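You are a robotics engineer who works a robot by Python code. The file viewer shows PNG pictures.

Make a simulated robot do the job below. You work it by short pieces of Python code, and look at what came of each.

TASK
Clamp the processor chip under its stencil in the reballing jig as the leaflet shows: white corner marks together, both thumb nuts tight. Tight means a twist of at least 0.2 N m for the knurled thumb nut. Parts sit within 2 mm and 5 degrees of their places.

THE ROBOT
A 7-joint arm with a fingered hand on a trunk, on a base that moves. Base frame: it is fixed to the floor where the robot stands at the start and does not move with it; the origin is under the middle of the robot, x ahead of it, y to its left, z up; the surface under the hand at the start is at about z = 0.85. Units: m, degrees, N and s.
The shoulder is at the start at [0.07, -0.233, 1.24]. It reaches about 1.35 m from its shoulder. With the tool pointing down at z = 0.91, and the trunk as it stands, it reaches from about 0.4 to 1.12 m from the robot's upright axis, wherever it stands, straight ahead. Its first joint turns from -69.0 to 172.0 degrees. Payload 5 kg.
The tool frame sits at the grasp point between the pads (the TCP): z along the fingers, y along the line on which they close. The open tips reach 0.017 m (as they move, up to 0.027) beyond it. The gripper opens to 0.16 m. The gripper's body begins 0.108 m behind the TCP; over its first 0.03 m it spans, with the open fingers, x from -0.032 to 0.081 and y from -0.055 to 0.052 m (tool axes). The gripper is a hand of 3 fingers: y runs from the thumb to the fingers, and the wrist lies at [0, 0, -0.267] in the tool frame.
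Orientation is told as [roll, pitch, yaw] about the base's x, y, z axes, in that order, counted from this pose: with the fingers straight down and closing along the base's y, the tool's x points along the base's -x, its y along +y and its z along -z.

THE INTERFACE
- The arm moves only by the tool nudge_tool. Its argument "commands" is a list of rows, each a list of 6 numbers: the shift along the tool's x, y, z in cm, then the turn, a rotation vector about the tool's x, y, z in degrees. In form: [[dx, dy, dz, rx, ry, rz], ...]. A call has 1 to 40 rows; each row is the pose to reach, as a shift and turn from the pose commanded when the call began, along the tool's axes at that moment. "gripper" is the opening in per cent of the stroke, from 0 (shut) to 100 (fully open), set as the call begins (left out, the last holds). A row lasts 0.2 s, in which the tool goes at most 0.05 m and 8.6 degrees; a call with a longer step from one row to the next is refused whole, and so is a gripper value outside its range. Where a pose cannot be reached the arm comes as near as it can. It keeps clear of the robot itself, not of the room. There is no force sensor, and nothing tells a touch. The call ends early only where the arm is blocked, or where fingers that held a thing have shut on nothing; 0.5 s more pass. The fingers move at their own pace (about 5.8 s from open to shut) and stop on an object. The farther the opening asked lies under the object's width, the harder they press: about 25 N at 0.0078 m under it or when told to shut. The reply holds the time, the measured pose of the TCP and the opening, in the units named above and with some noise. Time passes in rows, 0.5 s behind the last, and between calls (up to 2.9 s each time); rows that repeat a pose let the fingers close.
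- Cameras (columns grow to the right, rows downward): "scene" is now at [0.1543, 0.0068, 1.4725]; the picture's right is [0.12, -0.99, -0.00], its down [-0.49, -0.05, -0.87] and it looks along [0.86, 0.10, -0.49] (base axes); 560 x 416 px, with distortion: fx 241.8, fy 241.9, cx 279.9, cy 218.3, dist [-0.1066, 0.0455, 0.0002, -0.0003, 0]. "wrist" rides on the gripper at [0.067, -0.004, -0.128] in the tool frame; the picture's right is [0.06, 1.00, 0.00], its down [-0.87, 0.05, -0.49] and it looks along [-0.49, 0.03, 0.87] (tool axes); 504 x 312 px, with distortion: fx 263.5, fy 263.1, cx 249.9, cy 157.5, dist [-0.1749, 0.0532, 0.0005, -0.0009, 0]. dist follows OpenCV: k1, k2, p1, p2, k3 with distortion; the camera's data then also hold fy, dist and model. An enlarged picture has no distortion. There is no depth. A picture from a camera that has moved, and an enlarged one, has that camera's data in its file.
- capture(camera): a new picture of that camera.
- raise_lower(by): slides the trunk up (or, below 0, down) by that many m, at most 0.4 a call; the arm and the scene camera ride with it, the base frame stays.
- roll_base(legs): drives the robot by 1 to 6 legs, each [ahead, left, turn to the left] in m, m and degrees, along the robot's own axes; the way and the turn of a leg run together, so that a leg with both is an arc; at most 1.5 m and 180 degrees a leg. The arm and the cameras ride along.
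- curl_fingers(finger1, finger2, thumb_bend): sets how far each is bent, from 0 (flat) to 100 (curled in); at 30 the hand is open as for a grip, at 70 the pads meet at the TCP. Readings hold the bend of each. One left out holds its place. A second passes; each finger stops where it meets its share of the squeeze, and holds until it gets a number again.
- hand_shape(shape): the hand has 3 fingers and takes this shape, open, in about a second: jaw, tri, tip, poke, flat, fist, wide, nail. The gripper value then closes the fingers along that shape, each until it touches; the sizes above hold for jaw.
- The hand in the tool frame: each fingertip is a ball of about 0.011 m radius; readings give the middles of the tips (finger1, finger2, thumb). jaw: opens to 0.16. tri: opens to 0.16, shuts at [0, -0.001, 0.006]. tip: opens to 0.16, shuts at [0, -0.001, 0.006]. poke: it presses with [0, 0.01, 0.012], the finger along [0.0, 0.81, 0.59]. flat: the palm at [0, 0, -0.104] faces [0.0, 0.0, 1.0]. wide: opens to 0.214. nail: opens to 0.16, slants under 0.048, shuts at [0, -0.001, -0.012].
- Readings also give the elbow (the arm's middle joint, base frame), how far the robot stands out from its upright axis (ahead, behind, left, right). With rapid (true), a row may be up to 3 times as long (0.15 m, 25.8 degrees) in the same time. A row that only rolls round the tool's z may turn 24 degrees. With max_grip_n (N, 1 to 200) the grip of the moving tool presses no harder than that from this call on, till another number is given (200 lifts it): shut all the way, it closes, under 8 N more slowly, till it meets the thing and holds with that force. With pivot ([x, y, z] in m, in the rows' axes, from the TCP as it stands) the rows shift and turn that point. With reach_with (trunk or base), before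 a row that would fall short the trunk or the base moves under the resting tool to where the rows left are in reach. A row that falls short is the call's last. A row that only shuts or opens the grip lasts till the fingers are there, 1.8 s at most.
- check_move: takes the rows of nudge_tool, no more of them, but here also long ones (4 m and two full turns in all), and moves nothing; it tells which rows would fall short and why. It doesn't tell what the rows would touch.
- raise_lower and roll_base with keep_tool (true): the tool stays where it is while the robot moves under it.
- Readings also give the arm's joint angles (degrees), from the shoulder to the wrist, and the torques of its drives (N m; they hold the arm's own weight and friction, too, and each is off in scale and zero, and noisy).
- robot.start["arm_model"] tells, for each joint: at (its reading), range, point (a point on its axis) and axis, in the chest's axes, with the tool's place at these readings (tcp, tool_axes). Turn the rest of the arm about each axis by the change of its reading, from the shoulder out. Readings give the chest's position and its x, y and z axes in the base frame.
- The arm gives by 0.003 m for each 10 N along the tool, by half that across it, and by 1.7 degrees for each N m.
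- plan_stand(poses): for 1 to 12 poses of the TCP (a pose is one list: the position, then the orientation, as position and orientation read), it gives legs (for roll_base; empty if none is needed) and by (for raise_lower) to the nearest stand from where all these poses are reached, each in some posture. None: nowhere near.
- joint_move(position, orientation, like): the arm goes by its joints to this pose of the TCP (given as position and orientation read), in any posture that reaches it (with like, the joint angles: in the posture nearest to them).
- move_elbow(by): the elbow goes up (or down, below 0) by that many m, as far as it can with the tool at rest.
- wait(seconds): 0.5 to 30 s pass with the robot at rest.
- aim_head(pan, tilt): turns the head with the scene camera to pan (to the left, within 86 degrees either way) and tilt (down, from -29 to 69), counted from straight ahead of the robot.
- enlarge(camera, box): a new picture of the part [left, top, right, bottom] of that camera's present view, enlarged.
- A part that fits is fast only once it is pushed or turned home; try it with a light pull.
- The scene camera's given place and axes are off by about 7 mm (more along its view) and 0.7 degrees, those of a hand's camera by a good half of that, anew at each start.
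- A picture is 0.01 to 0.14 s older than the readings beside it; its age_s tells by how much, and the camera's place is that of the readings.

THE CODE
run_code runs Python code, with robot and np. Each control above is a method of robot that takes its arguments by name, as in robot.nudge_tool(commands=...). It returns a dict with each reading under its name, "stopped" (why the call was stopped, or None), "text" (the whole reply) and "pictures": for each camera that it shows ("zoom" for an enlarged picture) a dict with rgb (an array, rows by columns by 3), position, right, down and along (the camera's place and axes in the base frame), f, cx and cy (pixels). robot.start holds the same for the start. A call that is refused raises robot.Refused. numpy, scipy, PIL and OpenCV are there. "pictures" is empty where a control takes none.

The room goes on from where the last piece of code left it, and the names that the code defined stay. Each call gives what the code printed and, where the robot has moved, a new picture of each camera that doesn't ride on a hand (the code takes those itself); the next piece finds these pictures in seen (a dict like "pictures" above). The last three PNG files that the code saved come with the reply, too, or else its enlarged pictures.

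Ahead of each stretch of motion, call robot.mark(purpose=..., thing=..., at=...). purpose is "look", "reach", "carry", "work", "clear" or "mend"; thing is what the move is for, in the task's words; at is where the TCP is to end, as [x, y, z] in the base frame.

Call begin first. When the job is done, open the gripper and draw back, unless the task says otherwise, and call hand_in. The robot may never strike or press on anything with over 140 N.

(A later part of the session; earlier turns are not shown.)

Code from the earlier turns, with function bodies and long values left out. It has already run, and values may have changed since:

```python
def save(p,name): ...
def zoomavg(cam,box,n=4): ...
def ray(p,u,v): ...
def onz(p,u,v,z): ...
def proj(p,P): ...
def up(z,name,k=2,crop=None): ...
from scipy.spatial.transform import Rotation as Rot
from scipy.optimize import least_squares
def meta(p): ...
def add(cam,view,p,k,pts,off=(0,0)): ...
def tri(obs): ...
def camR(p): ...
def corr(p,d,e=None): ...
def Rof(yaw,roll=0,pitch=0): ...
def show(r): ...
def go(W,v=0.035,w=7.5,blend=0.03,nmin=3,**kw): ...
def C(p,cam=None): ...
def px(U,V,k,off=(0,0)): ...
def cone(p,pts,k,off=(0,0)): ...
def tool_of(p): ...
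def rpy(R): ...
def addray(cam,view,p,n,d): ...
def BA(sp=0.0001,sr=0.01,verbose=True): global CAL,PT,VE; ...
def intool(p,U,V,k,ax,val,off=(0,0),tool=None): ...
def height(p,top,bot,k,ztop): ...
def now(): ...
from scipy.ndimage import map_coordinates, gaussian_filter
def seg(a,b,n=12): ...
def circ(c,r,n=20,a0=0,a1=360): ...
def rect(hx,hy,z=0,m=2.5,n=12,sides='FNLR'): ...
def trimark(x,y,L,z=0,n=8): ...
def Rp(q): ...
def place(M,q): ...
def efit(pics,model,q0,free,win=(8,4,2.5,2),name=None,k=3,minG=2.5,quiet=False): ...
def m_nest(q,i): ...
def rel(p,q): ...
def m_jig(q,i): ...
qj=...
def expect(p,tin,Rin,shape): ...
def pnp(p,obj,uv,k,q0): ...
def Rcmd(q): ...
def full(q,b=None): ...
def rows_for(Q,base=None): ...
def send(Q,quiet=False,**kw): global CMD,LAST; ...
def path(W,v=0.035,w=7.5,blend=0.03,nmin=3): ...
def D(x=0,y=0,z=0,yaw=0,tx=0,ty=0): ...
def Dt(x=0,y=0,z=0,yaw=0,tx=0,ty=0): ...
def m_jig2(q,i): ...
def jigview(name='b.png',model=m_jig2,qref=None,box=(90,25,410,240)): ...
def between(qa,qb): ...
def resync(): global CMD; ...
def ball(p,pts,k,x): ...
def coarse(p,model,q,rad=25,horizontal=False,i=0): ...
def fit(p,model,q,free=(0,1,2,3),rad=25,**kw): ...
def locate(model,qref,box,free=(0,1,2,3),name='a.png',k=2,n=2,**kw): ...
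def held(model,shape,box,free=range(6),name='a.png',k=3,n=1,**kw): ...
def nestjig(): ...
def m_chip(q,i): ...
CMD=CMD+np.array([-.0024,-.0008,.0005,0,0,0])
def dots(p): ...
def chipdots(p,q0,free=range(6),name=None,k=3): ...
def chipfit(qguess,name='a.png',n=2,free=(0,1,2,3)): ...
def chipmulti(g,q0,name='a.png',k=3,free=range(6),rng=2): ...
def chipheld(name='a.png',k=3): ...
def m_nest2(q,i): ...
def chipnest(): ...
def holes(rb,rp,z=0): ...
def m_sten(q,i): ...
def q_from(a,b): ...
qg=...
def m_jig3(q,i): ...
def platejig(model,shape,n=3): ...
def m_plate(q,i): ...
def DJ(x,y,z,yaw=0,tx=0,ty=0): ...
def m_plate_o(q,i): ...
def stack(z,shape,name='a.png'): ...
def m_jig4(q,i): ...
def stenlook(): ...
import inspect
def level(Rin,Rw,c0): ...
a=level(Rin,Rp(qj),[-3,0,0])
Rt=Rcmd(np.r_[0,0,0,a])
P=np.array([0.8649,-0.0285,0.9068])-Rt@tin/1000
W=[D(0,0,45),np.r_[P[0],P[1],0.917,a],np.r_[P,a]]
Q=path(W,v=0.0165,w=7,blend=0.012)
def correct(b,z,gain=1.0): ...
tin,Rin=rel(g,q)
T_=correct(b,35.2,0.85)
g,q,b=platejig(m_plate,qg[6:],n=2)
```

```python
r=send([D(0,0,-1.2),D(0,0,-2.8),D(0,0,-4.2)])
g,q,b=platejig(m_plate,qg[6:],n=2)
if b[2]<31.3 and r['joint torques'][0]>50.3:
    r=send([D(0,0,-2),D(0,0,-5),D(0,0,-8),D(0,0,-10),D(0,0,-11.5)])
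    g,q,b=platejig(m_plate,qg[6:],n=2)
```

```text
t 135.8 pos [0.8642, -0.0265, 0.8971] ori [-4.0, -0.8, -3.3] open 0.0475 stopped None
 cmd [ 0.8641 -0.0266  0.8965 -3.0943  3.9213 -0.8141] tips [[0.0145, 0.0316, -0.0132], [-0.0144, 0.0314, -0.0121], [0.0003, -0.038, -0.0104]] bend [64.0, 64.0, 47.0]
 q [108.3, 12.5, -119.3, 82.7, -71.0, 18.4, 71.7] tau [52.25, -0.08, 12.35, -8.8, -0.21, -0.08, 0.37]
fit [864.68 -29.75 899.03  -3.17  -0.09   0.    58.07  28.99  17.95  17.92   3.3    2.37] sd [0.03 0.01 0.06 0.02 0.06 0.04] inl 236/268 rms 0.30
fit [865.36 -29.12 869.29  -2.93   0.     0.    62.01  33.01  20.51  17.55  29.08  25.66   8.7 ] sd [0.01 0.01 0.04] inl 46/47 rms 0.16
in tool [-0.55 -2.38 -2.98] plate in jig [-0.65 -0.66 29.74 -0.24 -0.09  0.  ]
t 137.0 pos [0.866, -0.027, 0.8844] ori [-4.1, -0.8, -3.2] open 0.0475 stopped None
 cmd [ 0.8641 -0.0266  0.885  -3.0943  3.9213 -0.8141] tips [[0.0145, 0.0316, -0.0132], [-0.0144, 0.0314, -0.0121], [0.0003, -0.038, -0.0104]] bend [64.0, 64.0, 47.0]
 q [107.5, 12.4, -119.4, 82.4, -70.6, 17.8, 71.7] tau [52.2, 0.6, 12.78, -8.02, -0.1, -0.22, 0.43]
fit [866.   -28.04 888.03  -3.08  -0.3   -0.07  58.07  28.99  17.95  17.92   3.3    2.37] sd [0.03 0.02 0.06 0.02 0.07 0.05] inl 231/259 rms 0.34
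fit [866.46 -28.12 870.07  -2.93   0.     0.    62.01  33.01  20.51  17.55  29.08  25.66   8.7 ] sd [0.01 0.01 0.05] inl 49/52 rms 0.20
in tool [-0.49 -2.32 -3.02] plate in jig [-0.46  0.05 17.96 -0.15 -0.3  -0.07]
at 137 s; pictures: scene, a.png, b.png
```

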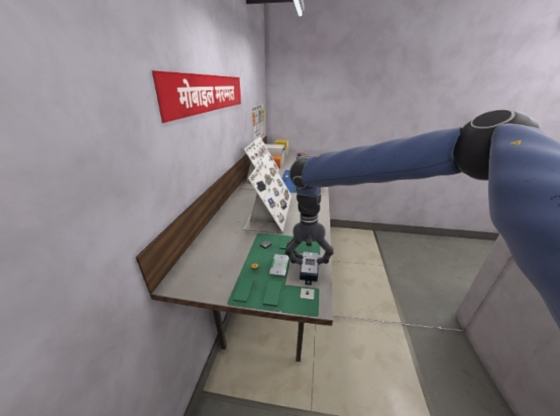

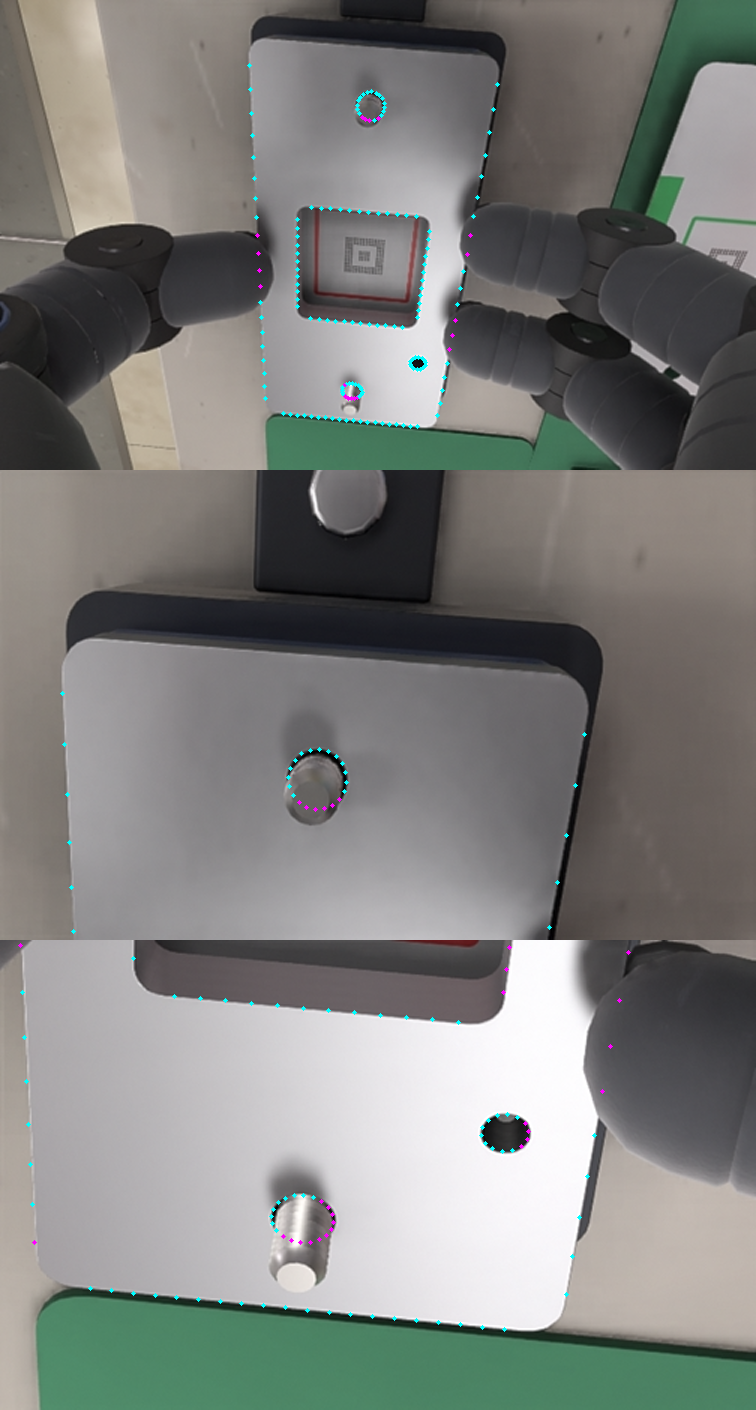

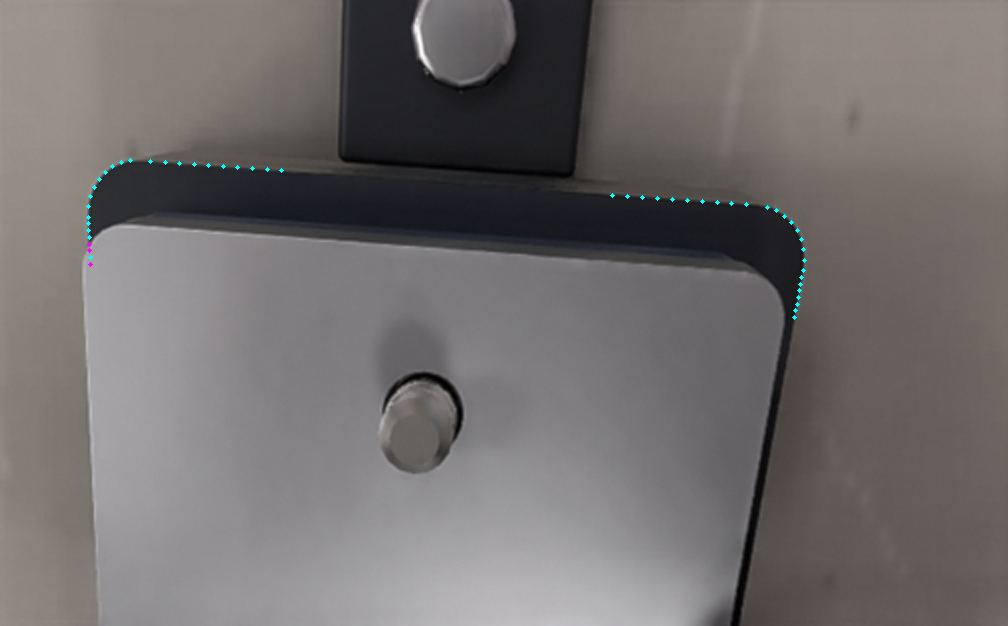

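```python
r=send([DJ(0.2,0,-1.5),DJ(0.3,0,-2.8),DJ(0.3,0,-3.5)])
g,q,b=platejig(m_plate,qg[6:],n=2)
```

```text
t 138.0 pos [0.865, -0.0269, 0.8835] ori [-4.0, -0.8, -3.3] open 0.0475 stopped None
 cmd [ 0.8644 -0.0266  0.8815 -3.0943  3.9213 -0.8141] tips [[0.0145, 0.0316, -0.0132], [-0.0144, 0.0314, -0.0121], [0.0003, -0.038, -0.0104]] bend [64.0, 63.0, 47.0]
 q [107.3, 12.5, -119.4, 82.4, -70.5, 17.6, 71.7] tau [50.49, -0.54, 12.44, -7.89, -0.16, -0.17, 0.48]
fit [865.37 -30.3  885.12  -3.07  -0.41   0.13  58.07  28.99  17.95  17.92   3.3    2.37] sd [0.03 0.01 0.07 0.02 0.08 0.05] inl 231/258 rms 0.33
fit [865.92 -30.03 869.56  -2.93   0.     0.    62.01  33.01  20.51  17.55  29.08  25.66   8.7 ] sd [0.01 0.01 0.04] inl 50/52 rms 0.19
in tool [-0.43 -2.1  -3.15] plate in jig [-0.54 -0.3  15.56 -0.14 -0.41  0.13]
at 138 s; pictures: scene, a.png, b.png
```

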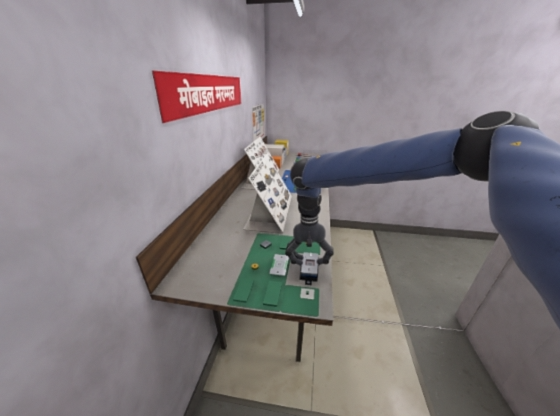

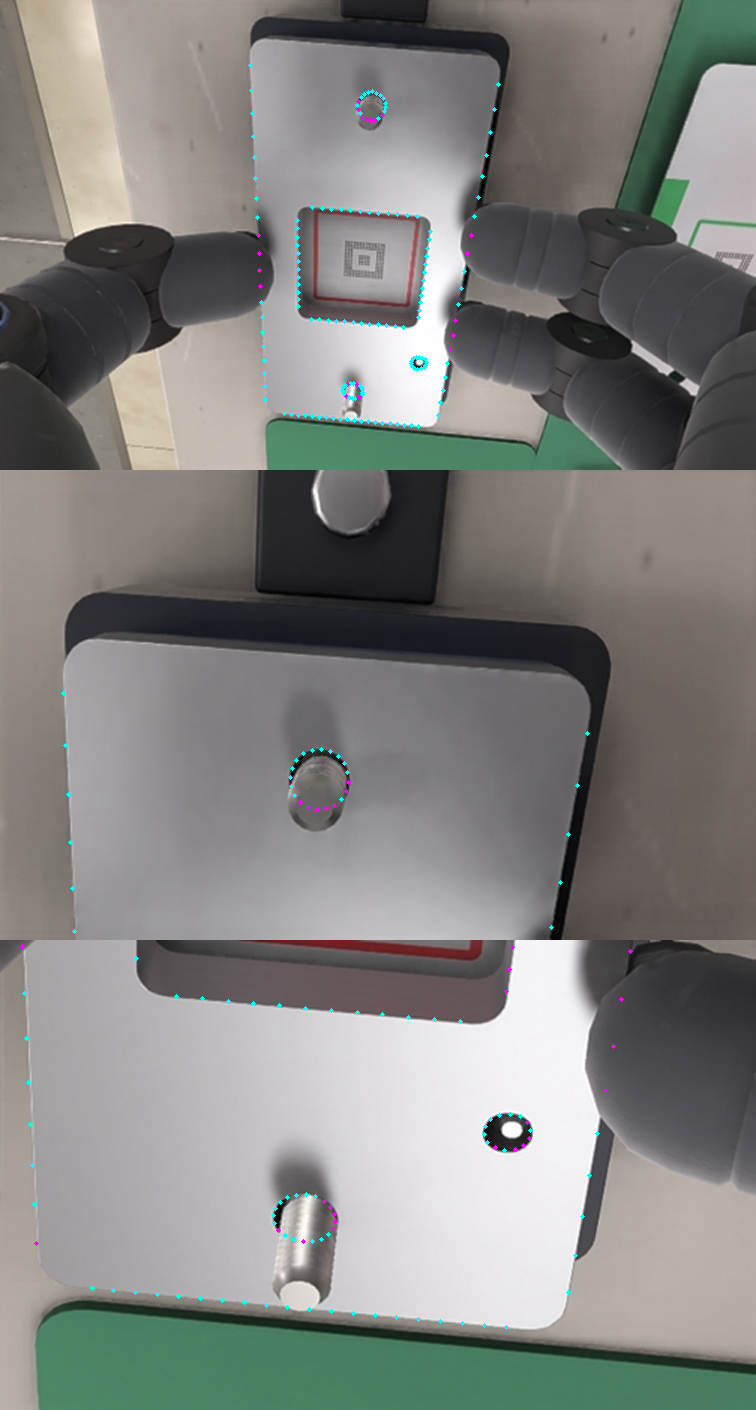

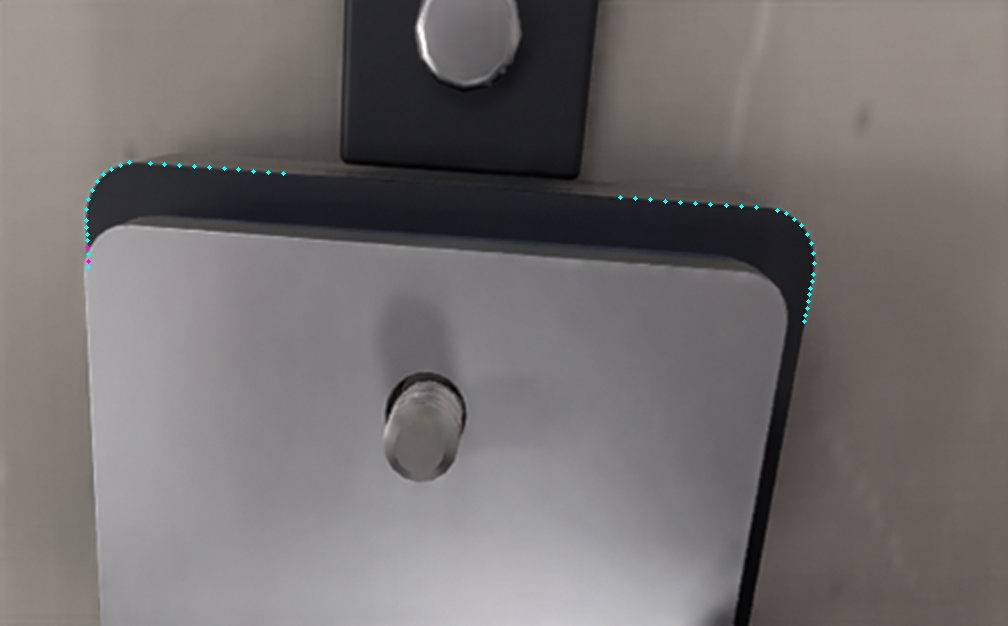

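```python
z=zoomavg('scene',[248,252,268,267],6); up(z,'a.png',2)
p=robot.capture(camera='wrist')['pictures']['wrist']; up(p,'b.png',2)
uv=proj(C(p),np.array([1.0217,-0.025,0.860]))[0]; print(uv)
zn=zoomavg('wrist',[int(uv[0])-40,int(uv[1])-25,int(uv[0])+40,int(uv[1])+25],6); up(zn,'c.png',2)
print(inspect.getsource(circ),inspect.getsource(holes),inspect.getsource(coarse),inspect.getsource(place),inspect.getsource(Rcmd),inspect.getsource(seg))
print(robot.start['arm_model'])
```

```text
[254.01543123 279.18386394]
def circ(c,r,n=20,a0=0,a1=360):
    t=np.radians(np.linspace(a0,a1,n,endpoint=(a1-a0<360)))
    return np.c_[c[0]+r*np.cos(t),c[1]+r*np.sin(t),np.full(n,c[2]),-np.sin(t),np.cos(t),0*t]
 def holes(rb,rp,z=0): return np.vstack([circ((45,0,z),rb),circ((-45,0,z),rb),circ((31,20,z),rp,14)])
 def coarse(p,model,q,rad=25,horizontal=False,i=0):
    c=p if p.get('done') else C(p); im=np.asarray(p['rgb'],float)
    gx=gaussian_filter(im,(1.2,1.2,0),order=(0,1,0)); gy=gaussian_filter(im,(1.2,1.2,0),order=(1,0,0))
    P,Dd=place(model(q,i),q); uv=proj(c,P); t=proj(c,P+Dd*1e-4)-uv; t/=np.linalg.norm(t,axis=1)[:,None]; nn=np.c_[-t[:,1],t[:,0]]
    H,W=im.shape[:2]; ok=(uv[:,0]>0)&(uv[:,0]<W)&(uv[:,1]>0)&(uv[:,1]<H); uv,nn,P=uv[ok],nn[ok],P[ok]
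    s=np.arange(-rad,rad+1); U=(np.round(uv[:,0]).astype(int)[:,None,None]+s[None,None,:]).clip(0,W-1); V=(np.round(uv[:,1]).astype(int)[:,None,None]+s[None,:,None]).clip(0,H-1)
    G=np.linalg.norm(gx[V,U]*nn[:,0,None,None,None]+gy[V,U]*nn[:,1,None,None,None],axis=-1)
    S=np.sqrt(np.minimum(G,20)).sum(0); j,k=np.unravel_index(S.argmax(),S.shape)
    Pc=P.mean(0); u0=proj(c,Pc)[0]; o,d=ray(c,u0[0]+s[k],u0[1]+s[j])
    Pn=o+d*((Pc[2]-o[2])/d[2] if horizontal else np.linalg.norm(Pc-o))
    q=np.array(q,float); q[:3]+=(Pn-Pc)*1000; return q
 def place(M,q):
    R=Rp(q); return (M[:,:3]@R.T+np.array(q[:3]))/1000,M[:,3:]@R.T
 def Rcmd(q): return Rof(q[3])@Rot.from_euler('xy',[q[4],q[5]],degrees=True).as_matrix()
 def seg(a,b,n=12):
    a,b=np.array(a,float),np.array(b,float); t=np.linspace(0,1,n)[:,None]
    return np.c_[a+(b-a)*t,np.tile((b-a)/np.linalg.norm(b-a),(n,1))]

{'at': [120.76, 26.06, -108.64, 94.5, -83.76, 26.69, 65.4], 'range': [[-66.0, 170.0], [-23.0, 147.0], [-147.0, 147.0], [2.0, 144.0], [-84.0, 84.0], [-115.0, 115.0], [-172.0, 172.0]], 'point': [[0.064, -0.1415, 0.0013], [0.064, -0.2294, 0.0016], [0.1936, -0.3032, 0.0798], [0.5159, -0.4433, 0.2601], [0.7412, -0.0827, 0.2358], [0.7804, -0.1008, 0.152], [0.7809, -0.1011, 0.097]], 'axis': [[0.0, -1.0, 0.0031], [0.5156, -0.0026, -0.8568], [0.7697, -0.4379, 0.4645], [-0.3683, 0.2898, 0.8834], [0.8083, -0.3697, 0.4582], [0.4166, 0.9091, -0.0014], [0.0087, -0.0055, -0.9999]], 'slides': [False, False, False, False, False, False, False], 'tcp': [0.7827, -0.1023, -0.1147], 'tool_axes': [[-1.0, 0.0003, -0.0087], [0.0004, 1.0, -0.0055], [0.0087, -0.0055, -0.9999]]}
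at 138 s; pictures: a.png, b.png, c.png
```

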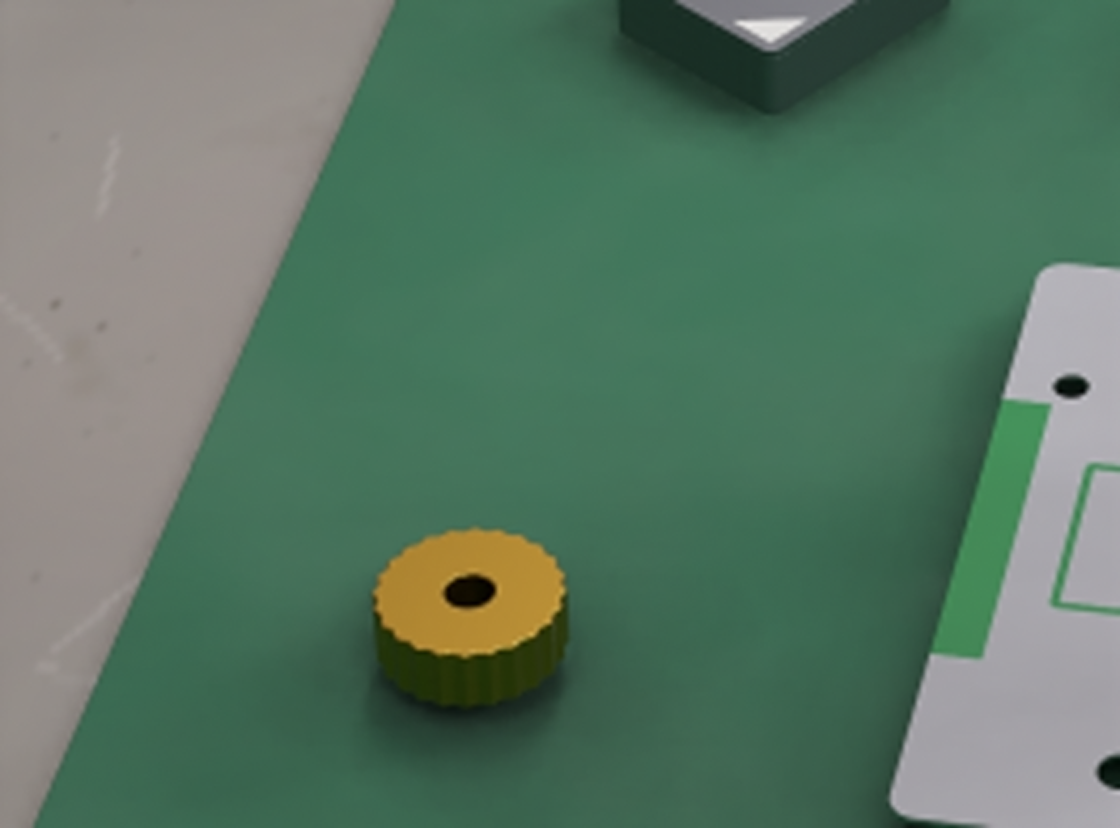

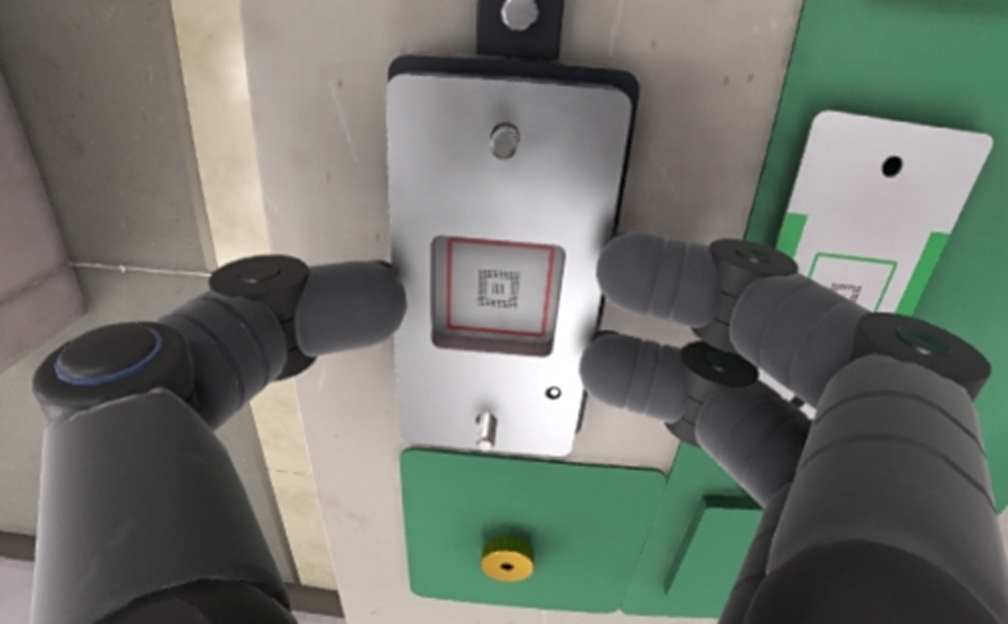

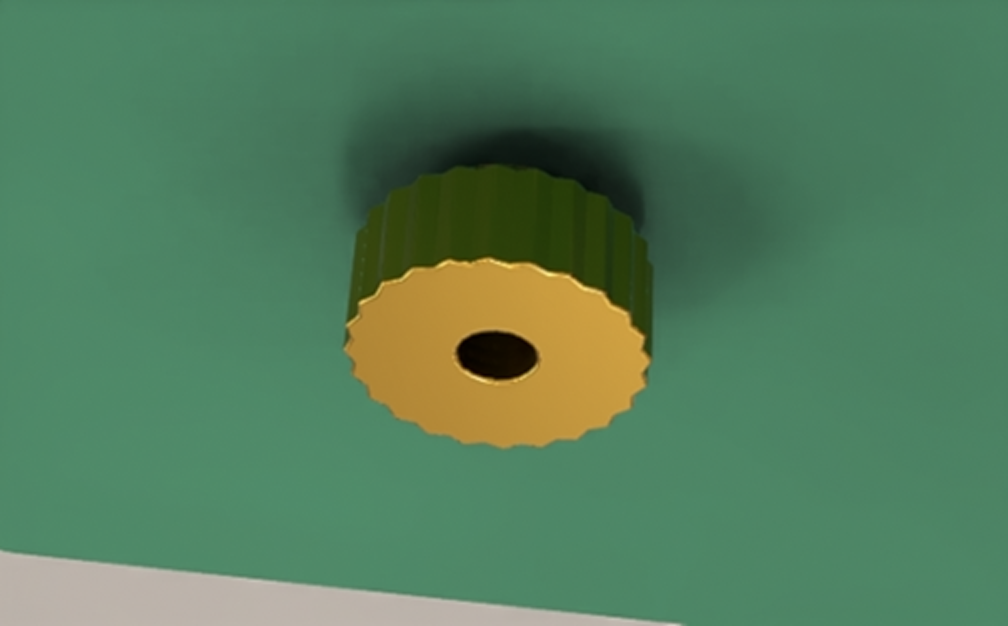

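```python
def m_nut(q,i): return np.vstack([circ((0,0,0),q[6],97),circ((0,0,0),q[7],30)])
qA=fit(zn,m_nut,np.array([1021.7,-25,864.5,0,0,0,11.75,3.2]),(0,1,6,7),rad=30,win=(5,4,3,3))
qB=fit(z,m_nut,np.array([847,178,864.5,0,0,0,11.75,3.2]),(0,1,6,7),rad=30,win=(5,4,3,3))
robot.mark(purpose='clear',thing='grey top plate',at=[0.8644,-0.028,0.894])
r=send([D(0,-0.3,0.3),D(0,-1,1.5),D(0,-1.5,4.5),D(0,-1.8,12)],gripper=35)
stack(15,qg[6:],name='b.png')
robot.mark(purpose='reach',thing='thumb nut',at=[qA[0]/1000,qA[1]/1000,0.857])
r=go([np.r_[CMD[:2],0.918,0,1,0],np.r_[qA[:2]/1000,0.905,80,0,0],np.r_[qA[:2]/1000,0.872,80,0,0]],blend=0.02,w=8.2,gripper=19)
g,q,Tt=locate(m_nut,qA,[200,105,300,170],free=(0,1,2),win=(5,4,3,3),rad=35)
```

```text
fit [1021.98  -25.27  864.5     0.      0.      0.     12.57    3.35] sd [0.02 0.02 0.02 0.02] inl 95/127 rms 0.43
fit [846.83 177.49 864.5    0.     0.     0.    12.54   3.35] sd [0.03 0.02 0.02 0.03] inl 125/127 rms 0.40
t 140.1 pos [0.8661, -0.028, 0.8942] ori [-3.9, -0.9, -3.1] open 0.0557 stopped None
 cmd [ 0.8644 -0.0284  0.8935 -3.0943  3.9213 -0.8141] tips [[0.015, 0.0382, -0.0067], [-0.0154, 0.0385, -0.0063], [0.0005, -0.0397, -0.0071]] bend [58.0, 59.0, 42.0]
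 q [107.9, 12.5, -119.0, 82.4, -71.2, 18.1, 71.4] tau [52.31, 1.1, 12.51, -8.57, -0.2, -0.07, 0.4]
top part in jig [-5.48 -0.47 19.19  0.74  7.98 -3.16]
t 143.6 pos [1.0229, -0.0261, 0.8754] ori [0.1, 0.0, 80.2] open 0.0309 stopped None
 cmd [ 1.022  -0.0253  0.872  80.      0.      0.    ] tips [[0.0149, 0.0258, -0.0118], [-0.015, 0.0253, -0.0133], [-0.0003, -0.0266, -0.013]] bend [67.0, 67.0, 53.0]
 q [102.5, -0.2, -130.7, 46.8, -66.8, 36.2, -30.1] tau [57.71, 2.13, 7.23, -14.26, 0.14, -0.16, 0.45]
fit [1021.93  -24.53  864.41    0.      0.      0.     12.57    3.35] sd [0.03 0.11 0.21] inl 68/127 rms 0.51
true tcp [ 1.0225 -0.0255  0.8733] rpy [ 0.21 -0.09 80.16] true-cmd [ 0.6 -0.2  1.3] part in tool [-0.07  0.56  8.82]
at 144 s; pictures: scene, b.png, a.png
```

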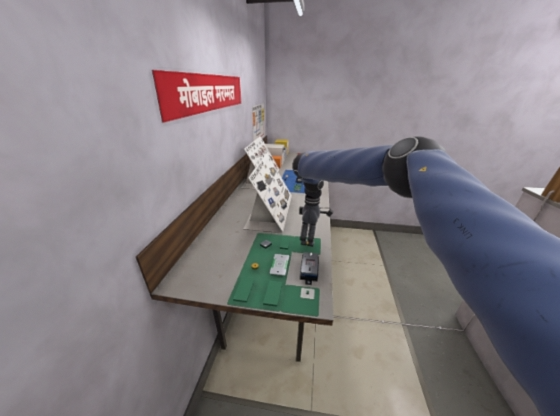

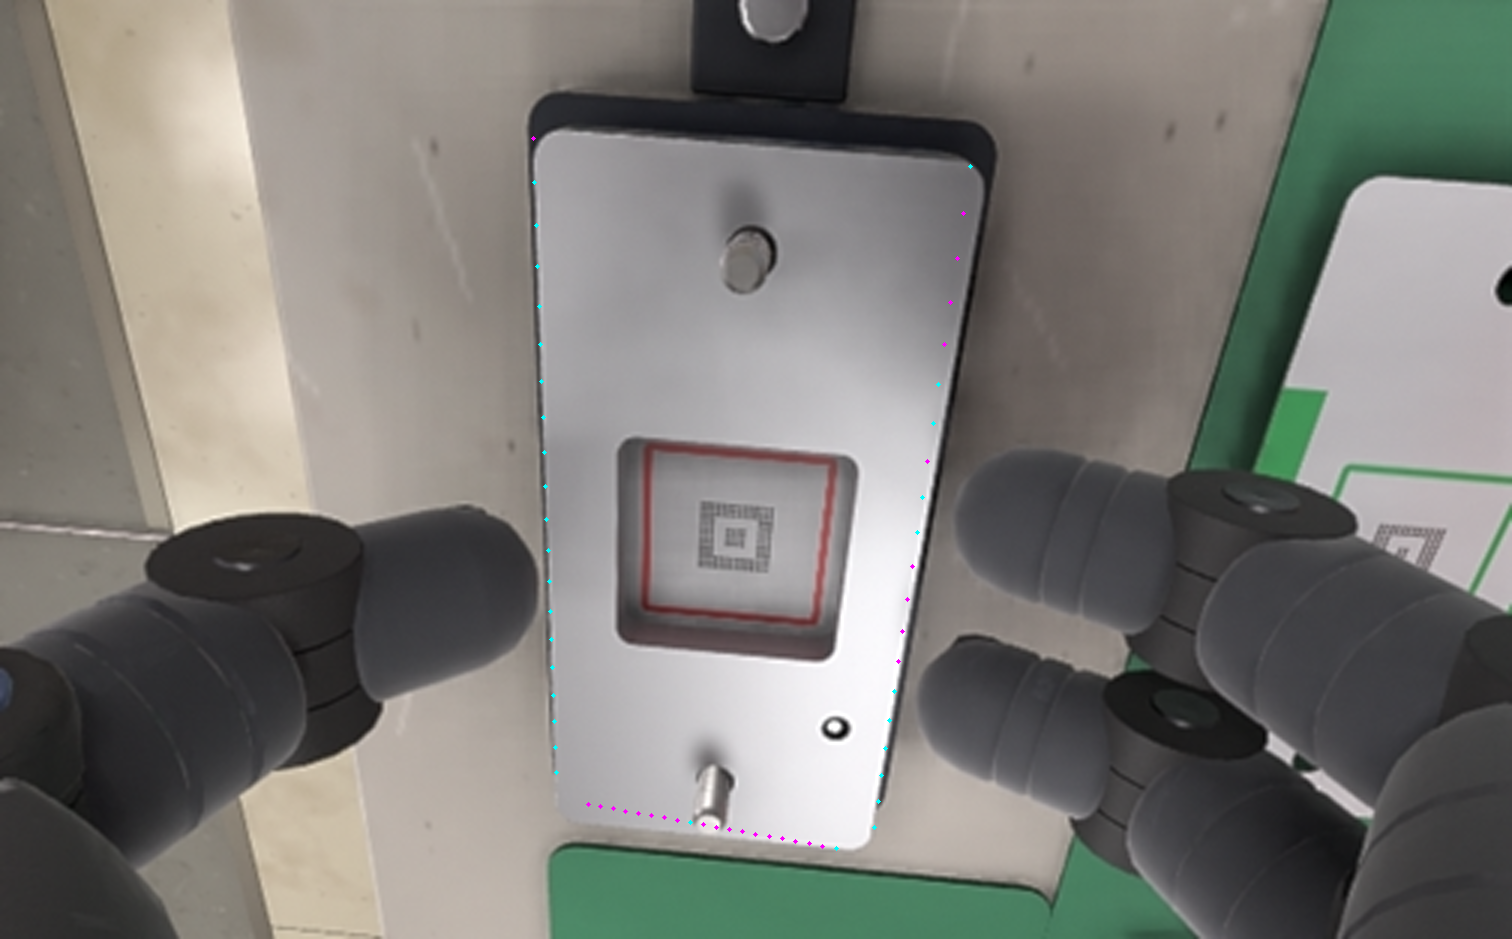

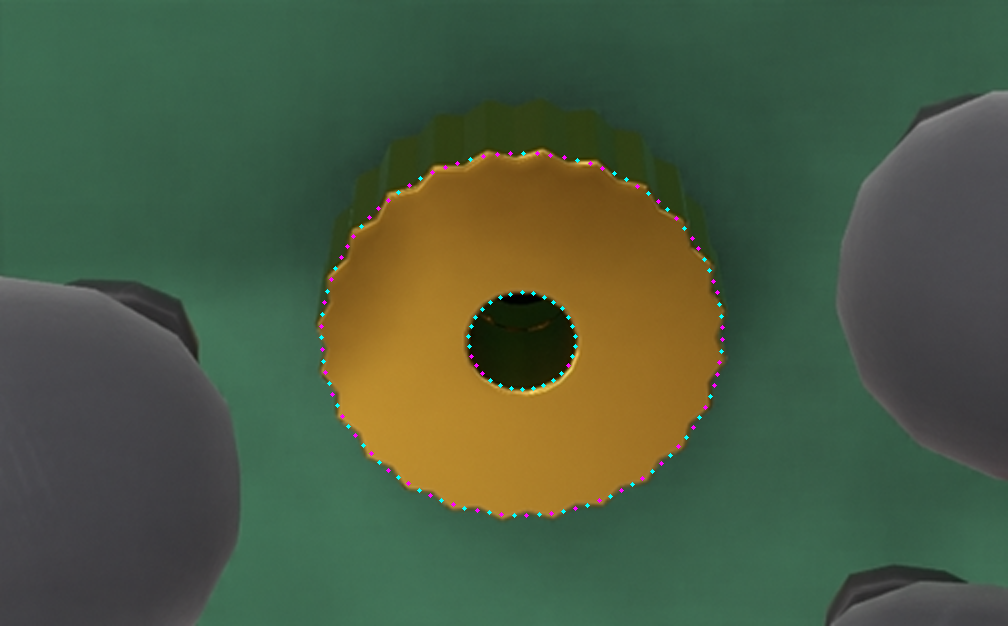

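```python
def m_nut2(q,i):
    out=[circ((0,0,0),q[8],40)]
    for k in range(24):
        a=np.radians(15*k); h=np.radians(7.5); tip=np.array([np.cos(a),np.sin(a),0])*q[6]
        for s in (-1,1):
            v=np.array([np.cos(a+s*h),np.sin(a+s*h),0])*q[7]; out.append(seg(tip+(v-tip)*.25,tip+(v-tip)*.75,3))
    return np.vstack(out)
def phase(g,q):
    c=C(g); im=np.asarray(g['rgb'],float); t=np.radians(np.arange(0,360,.5))
    P=place(np.c_[12.6*np.cos(t),12.6*np.sin(t),0*t,np.zeros((len(t),3))],q)[0]; uv=proj(c,P)
    v=map_coordinates(im[...,0]-im[...,2],[uv[:,1],uv[:,0]],order=1,mode='nearest'); v-=v.mean()
    return q[3]+np.degrees(np.angle((v*np.exp(24j*t)).sum()))/24
q2=np.r_[q[:3],phase(g,q),0,0,12.9,12.3,3.35]
q2=efit([g],m_nut2,q2,(0,1,3,6,7,8),win=(3,2,2),name='b.png',k=2); NS=q2[6:].copy()
NB=[200,110,300,175]
r=send([Dt(0,-0.6,-4.5),Dt(0,-1.2,-10),Dt(0,-1.3,-13.3),Dt(0,-1.3,-14.6)])
g,q,Tt=locate(m_nut,qA,NB,free=(0,1,2),win=(5,4,3,3),rad=35)
```

```text
fit [1021.94  -24.52  864.41    3.21    0.      0.     12.91   12.25    3.42] sd [0.01 0.01 0.09 0.02 0.02 0.01] inl 180/184 rms 0.36
t 145.3 pos [1.0239, -0.0269, 0.8596] ori [0.1, 0.0, 80.1] open 0.0309 stopped None
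 cmd [ 1.0233 -0.0255  0.8574 80.      0.      0.    ] tips [[0.0149, 0.0258, -0.0118], [-0.015, 0.0253, -0.0133], [-0.0003, -0.0266, -0.013]] bend [67.0, 67.0, 53.0]
 q [101.4, -0.3, -130.9, 46.1, -66.1, 35.8, -30.1] tau [57.8, 1.16, 6.79, -13.82, 0.02, -0.07, 0.42]
fit [1021.72  -24.07  865.61    0.      0.      0.     12.57    3.35] sd [0.02 0.09 0.15] inl 61/127 rms 0.46
true tcp [ 1.0244 -0.0268  0.8583] rpy [ 0.13 -0.02 80.19] true-cmd [ 1.1 -1.3  0.9] part in tool [-1.11  2.61 -6.17]
at 145 s; pictures: scene, b.png, a.png
```

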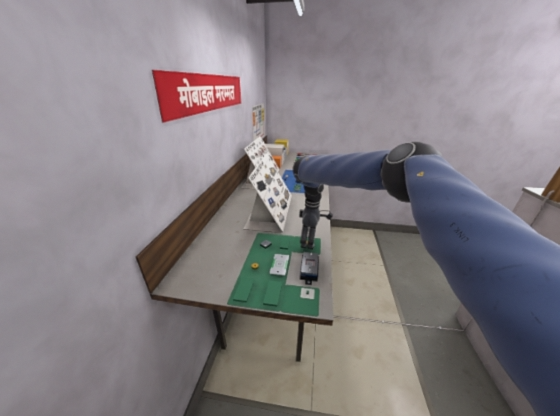

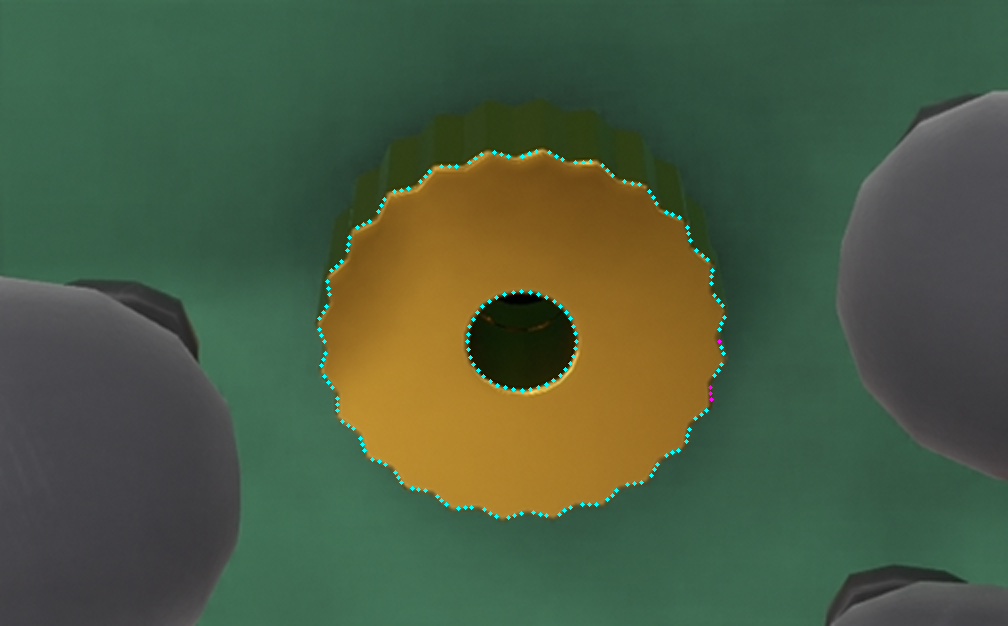

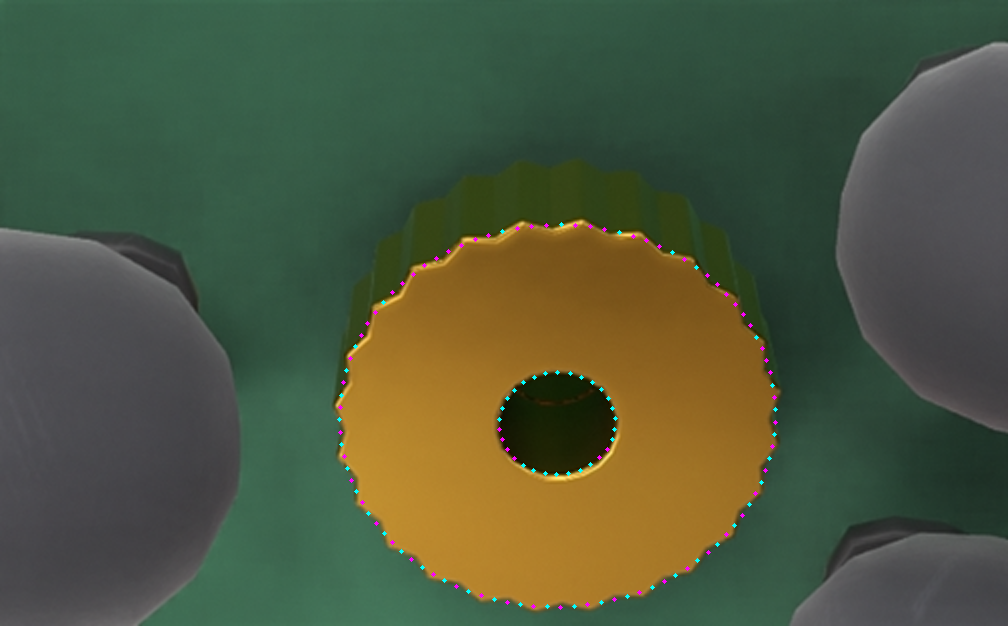

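```python
NB=[198,118,310,190]
def nut(t0,n=3,name='a.png',free=range(6),pr=True):
    g=zoomavg('wrist',NB,n); T,R=tool_of(g)
    q=np.r_[T*1000+R@np.array(t0,float),0,0,0,12.57,3.35]
    q=fit(g,m_nut,q,(0,1,2),rad=35,win=(5,4,3),quiet=True)
    q=np.r_[q[:3],phase(g,q),0,0,NS]; q=efit([g],m_nut2,q,free,win=(4,3,2,2),name=name,k=2,quiet=not pr)
    t,Ri=rel(g,q)
    if pr: print('nut in tool',t.round(2),'axis in tool (deg)',np.degrees(Ri[:2,2]).round(2),'axis in world',np.degrees(Rp(q)[:2,2]).round(2))
    return g,q,t
g,q,t=nut([-1,2.6,-6.2],name=None)
r=send([Dt(-0.4,0.2,0)]*6,gripper=0,max_grip_n=15)
g,q,t=nut([0,2,-6.2])
```

```text
fit [1021.73  -23.89  865.21    3.16    0.77   -0.21   12.91   12.25    3.42] sd [0.01 0.05 0.09 0.06 0.12 0.1 ] inl 184/184 rms 0.29
nut in tool [-1.29  2.63 -5.77] axis in tool (deg) [0.78 0.17] axis in world [-0.17 -0.78]
t 147.7 pos [1.0237, -0.0254, 0.8592] ori [0.1, 0.0, 80.1] open 0.0125 stopped None
 cmd [ 1.0231 -0.0251  0.8574 80.      0.      0.    ] tips [[0.0151, 0.0152, -0.012], [-0.0148, 0.0172, -0.0106], [-0.0004, -0.0198, -0.0134]] bend [73.0, 72.0, 56.0]
 q [101.4, -0.3, -130.9, 46.1, -66.1, 35.8, -30.1] tau [57.34, 1.73, 6.85, -13.61, -0.08, -0.1, 0.45]
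fit [1023.01  -24.38  866.21    3.41   -0.93    1.02   12.91   12.25    3.42] sd [0.02 0.11 0.21 0.12 0.21 0.2 ] inl 133/139 rms 0.36
nut in tool [-0.54  1.02 -6.66] axis in tool (deg) [-1.17 -0.65] axis in world [0.96 0.99]
at 148 s; pictures: scene, a.png
```

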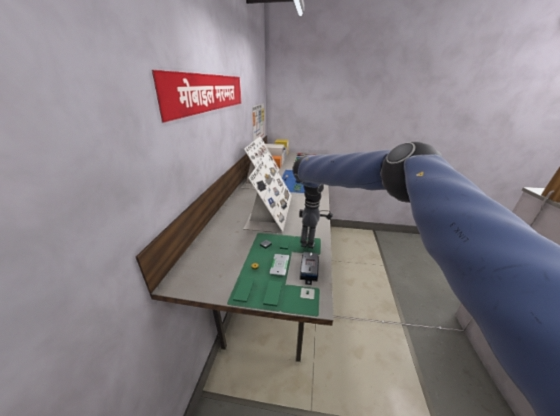

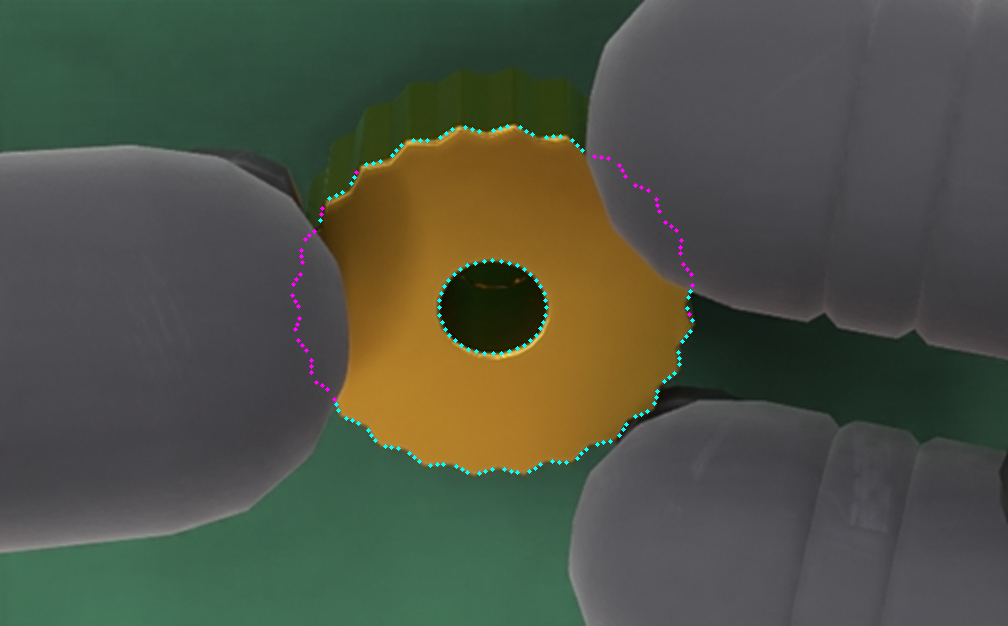

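```python
SF=np.array([910.2,-31.8]); SN=np.array([820.45,-27.25])
def over(S,t,yaw,z): 
    P=np.r_[S/1000,0]-Rof(yaw)@np.r_[t[:2],0]/1000; return np.r_[P[:2],z,yaw,0,0]
robot.mark(purpose='carry',thing='thumb nut',at=[0.9102,-0.0318,0.901])
W=[D(0,0,54,yaw=20),over(SF,t,212,0.912),over(SF,t,215,0.9055)]
Q=path(W,v=0.016,w=8.4,blend=0.012); print(len(Q)); c=robot.check_move(commands=rows_for(Q))['text']; print(c)
if 'every row' in c:
    r=send(Q)
    g,q,t=nut(t)
    p=zoomavg('wrist',[100,60,420,312],3); up(p,'b.png',2)
```

```text
22
every row is in reach
fingertips at the last pose, as now bent (base frame): [[0.932, -0.035, 0.918], [0.908, -0.054, 0.918], [0.899, -0.015, 0.919]]
t 152.5 pos [0.9094, -0.0321, 0.9035] ori [0.1, -0.2, -144.8] open 0.0117 stopped None
 cmd [  0.9101  -0.0307   0.9055 215.       0.       0.    ] tips [[0.0151, 0.0152, -0.012], [-0.0148, 0.0172, -0.0106], [-0.0004, -0.0198, -0.0134]] bend [73.0, 72.0, 57.0]
 q [111.8, 10.1, -128.4, 77.1, -60.8, 28.0, -148.0] tau [53.51, 1.39, 11.01, -11.3, 0.02, -0.05, 0.46]
fit [909.09 -33.71 910.28   3.18  -1.18  -1.55  12.91  12.25   3.42] sd [0.09 0.08 0.24 0.13 0.32 0.21] inl 113/139 rms 0.40
nut in tool [-0.89  0.8  -5.72] axis in tool (deg) [-0.83 -1.84] axis in world [-1.61  1.09]
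at 152 s; pictures: scene, a.png, b.png
```

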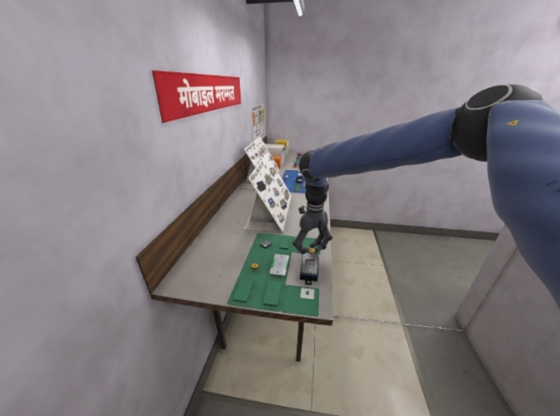

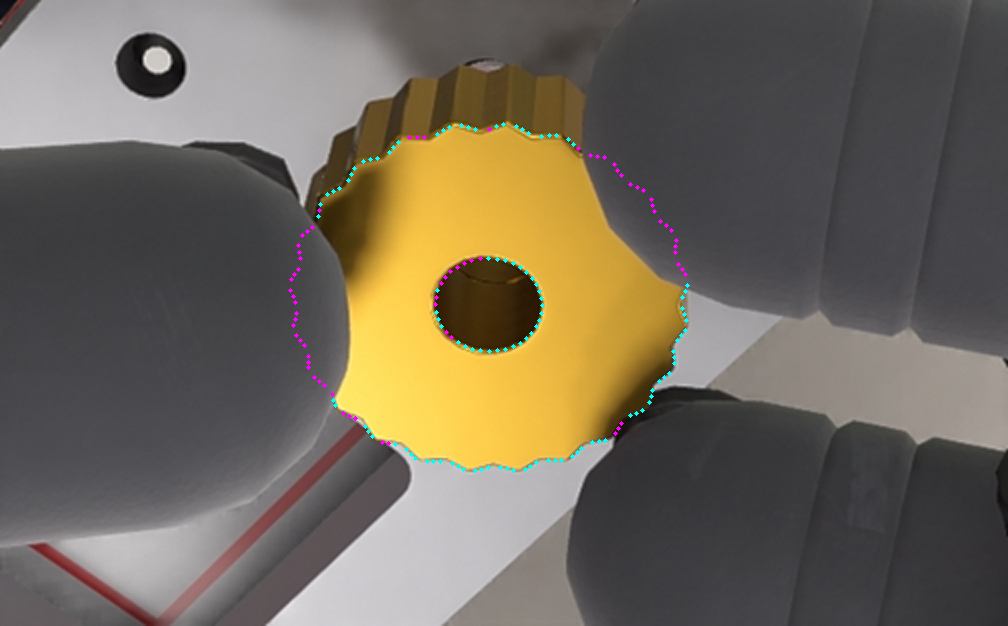

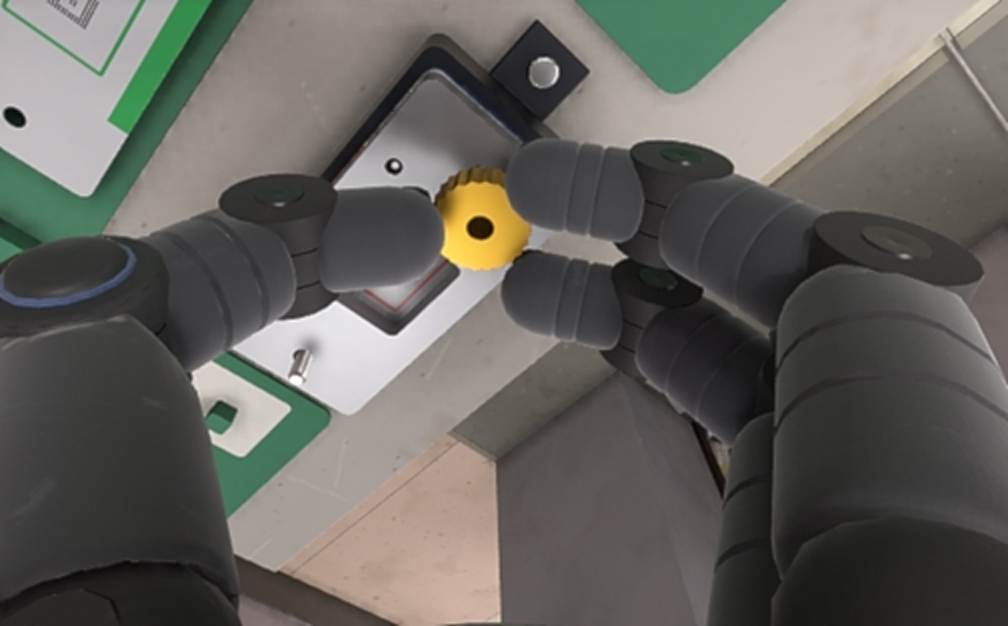

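```python
qP=np.r_[qj[:3]+Rp(qj)@np.array([-0.45,-0.15,15.2]),-3.05,0,0,qg[6:]]
def m_top(q,i): return np.vstack([rect(q[6],q[7],m=6,n=30),rect(q[8],q[9],m=4,n=16),circ((31,20,0),q[11],24)])
qq=fit(p,m_top,qP,(0,1,2,3),rad=8,name='a.png',k=2,win=(3,2,2,1.5))
def stud_of(qq,s): return qq[:3]+Rp(qq)@np.array([s*45+0.35,0.15,0])
print('stud',stud_of(qq,1).round(2))
T,R=tool_of(p)
for tt in ([-0.89,0.8,-5.72],[-0.45,0.75,-6.6]):
    print('nut top',(T*1000+R@np.array(tt)-stud_of(qq,1)).round(2))
uv=proj(C(seen['scene']),np.r_[SF/1000,0.897])[0]; print(uv)
z=zoomavg('scene',[int(uv[0])-12,int(uv[1])-9,int(uv[0])+12,int(uv[1])+9],8); up(z,'b.png',2)
```

```text
fit [866.6  -28.77 885.45  -3.4    0.     0.    58.07  28.99  17.95  17.92   3.3    2.37] sd [0.06 0.04 0.1  0.05] inl 144/149 rms 0.26
stud [911.88 -31.31 885.45]
nut top [-2.79 -2.4  24.83]
nut top [-2.46 -2.1  25.7 ]
[310.8627479  252.43690804]
at 152 s; pictures: a.png, b.png
```

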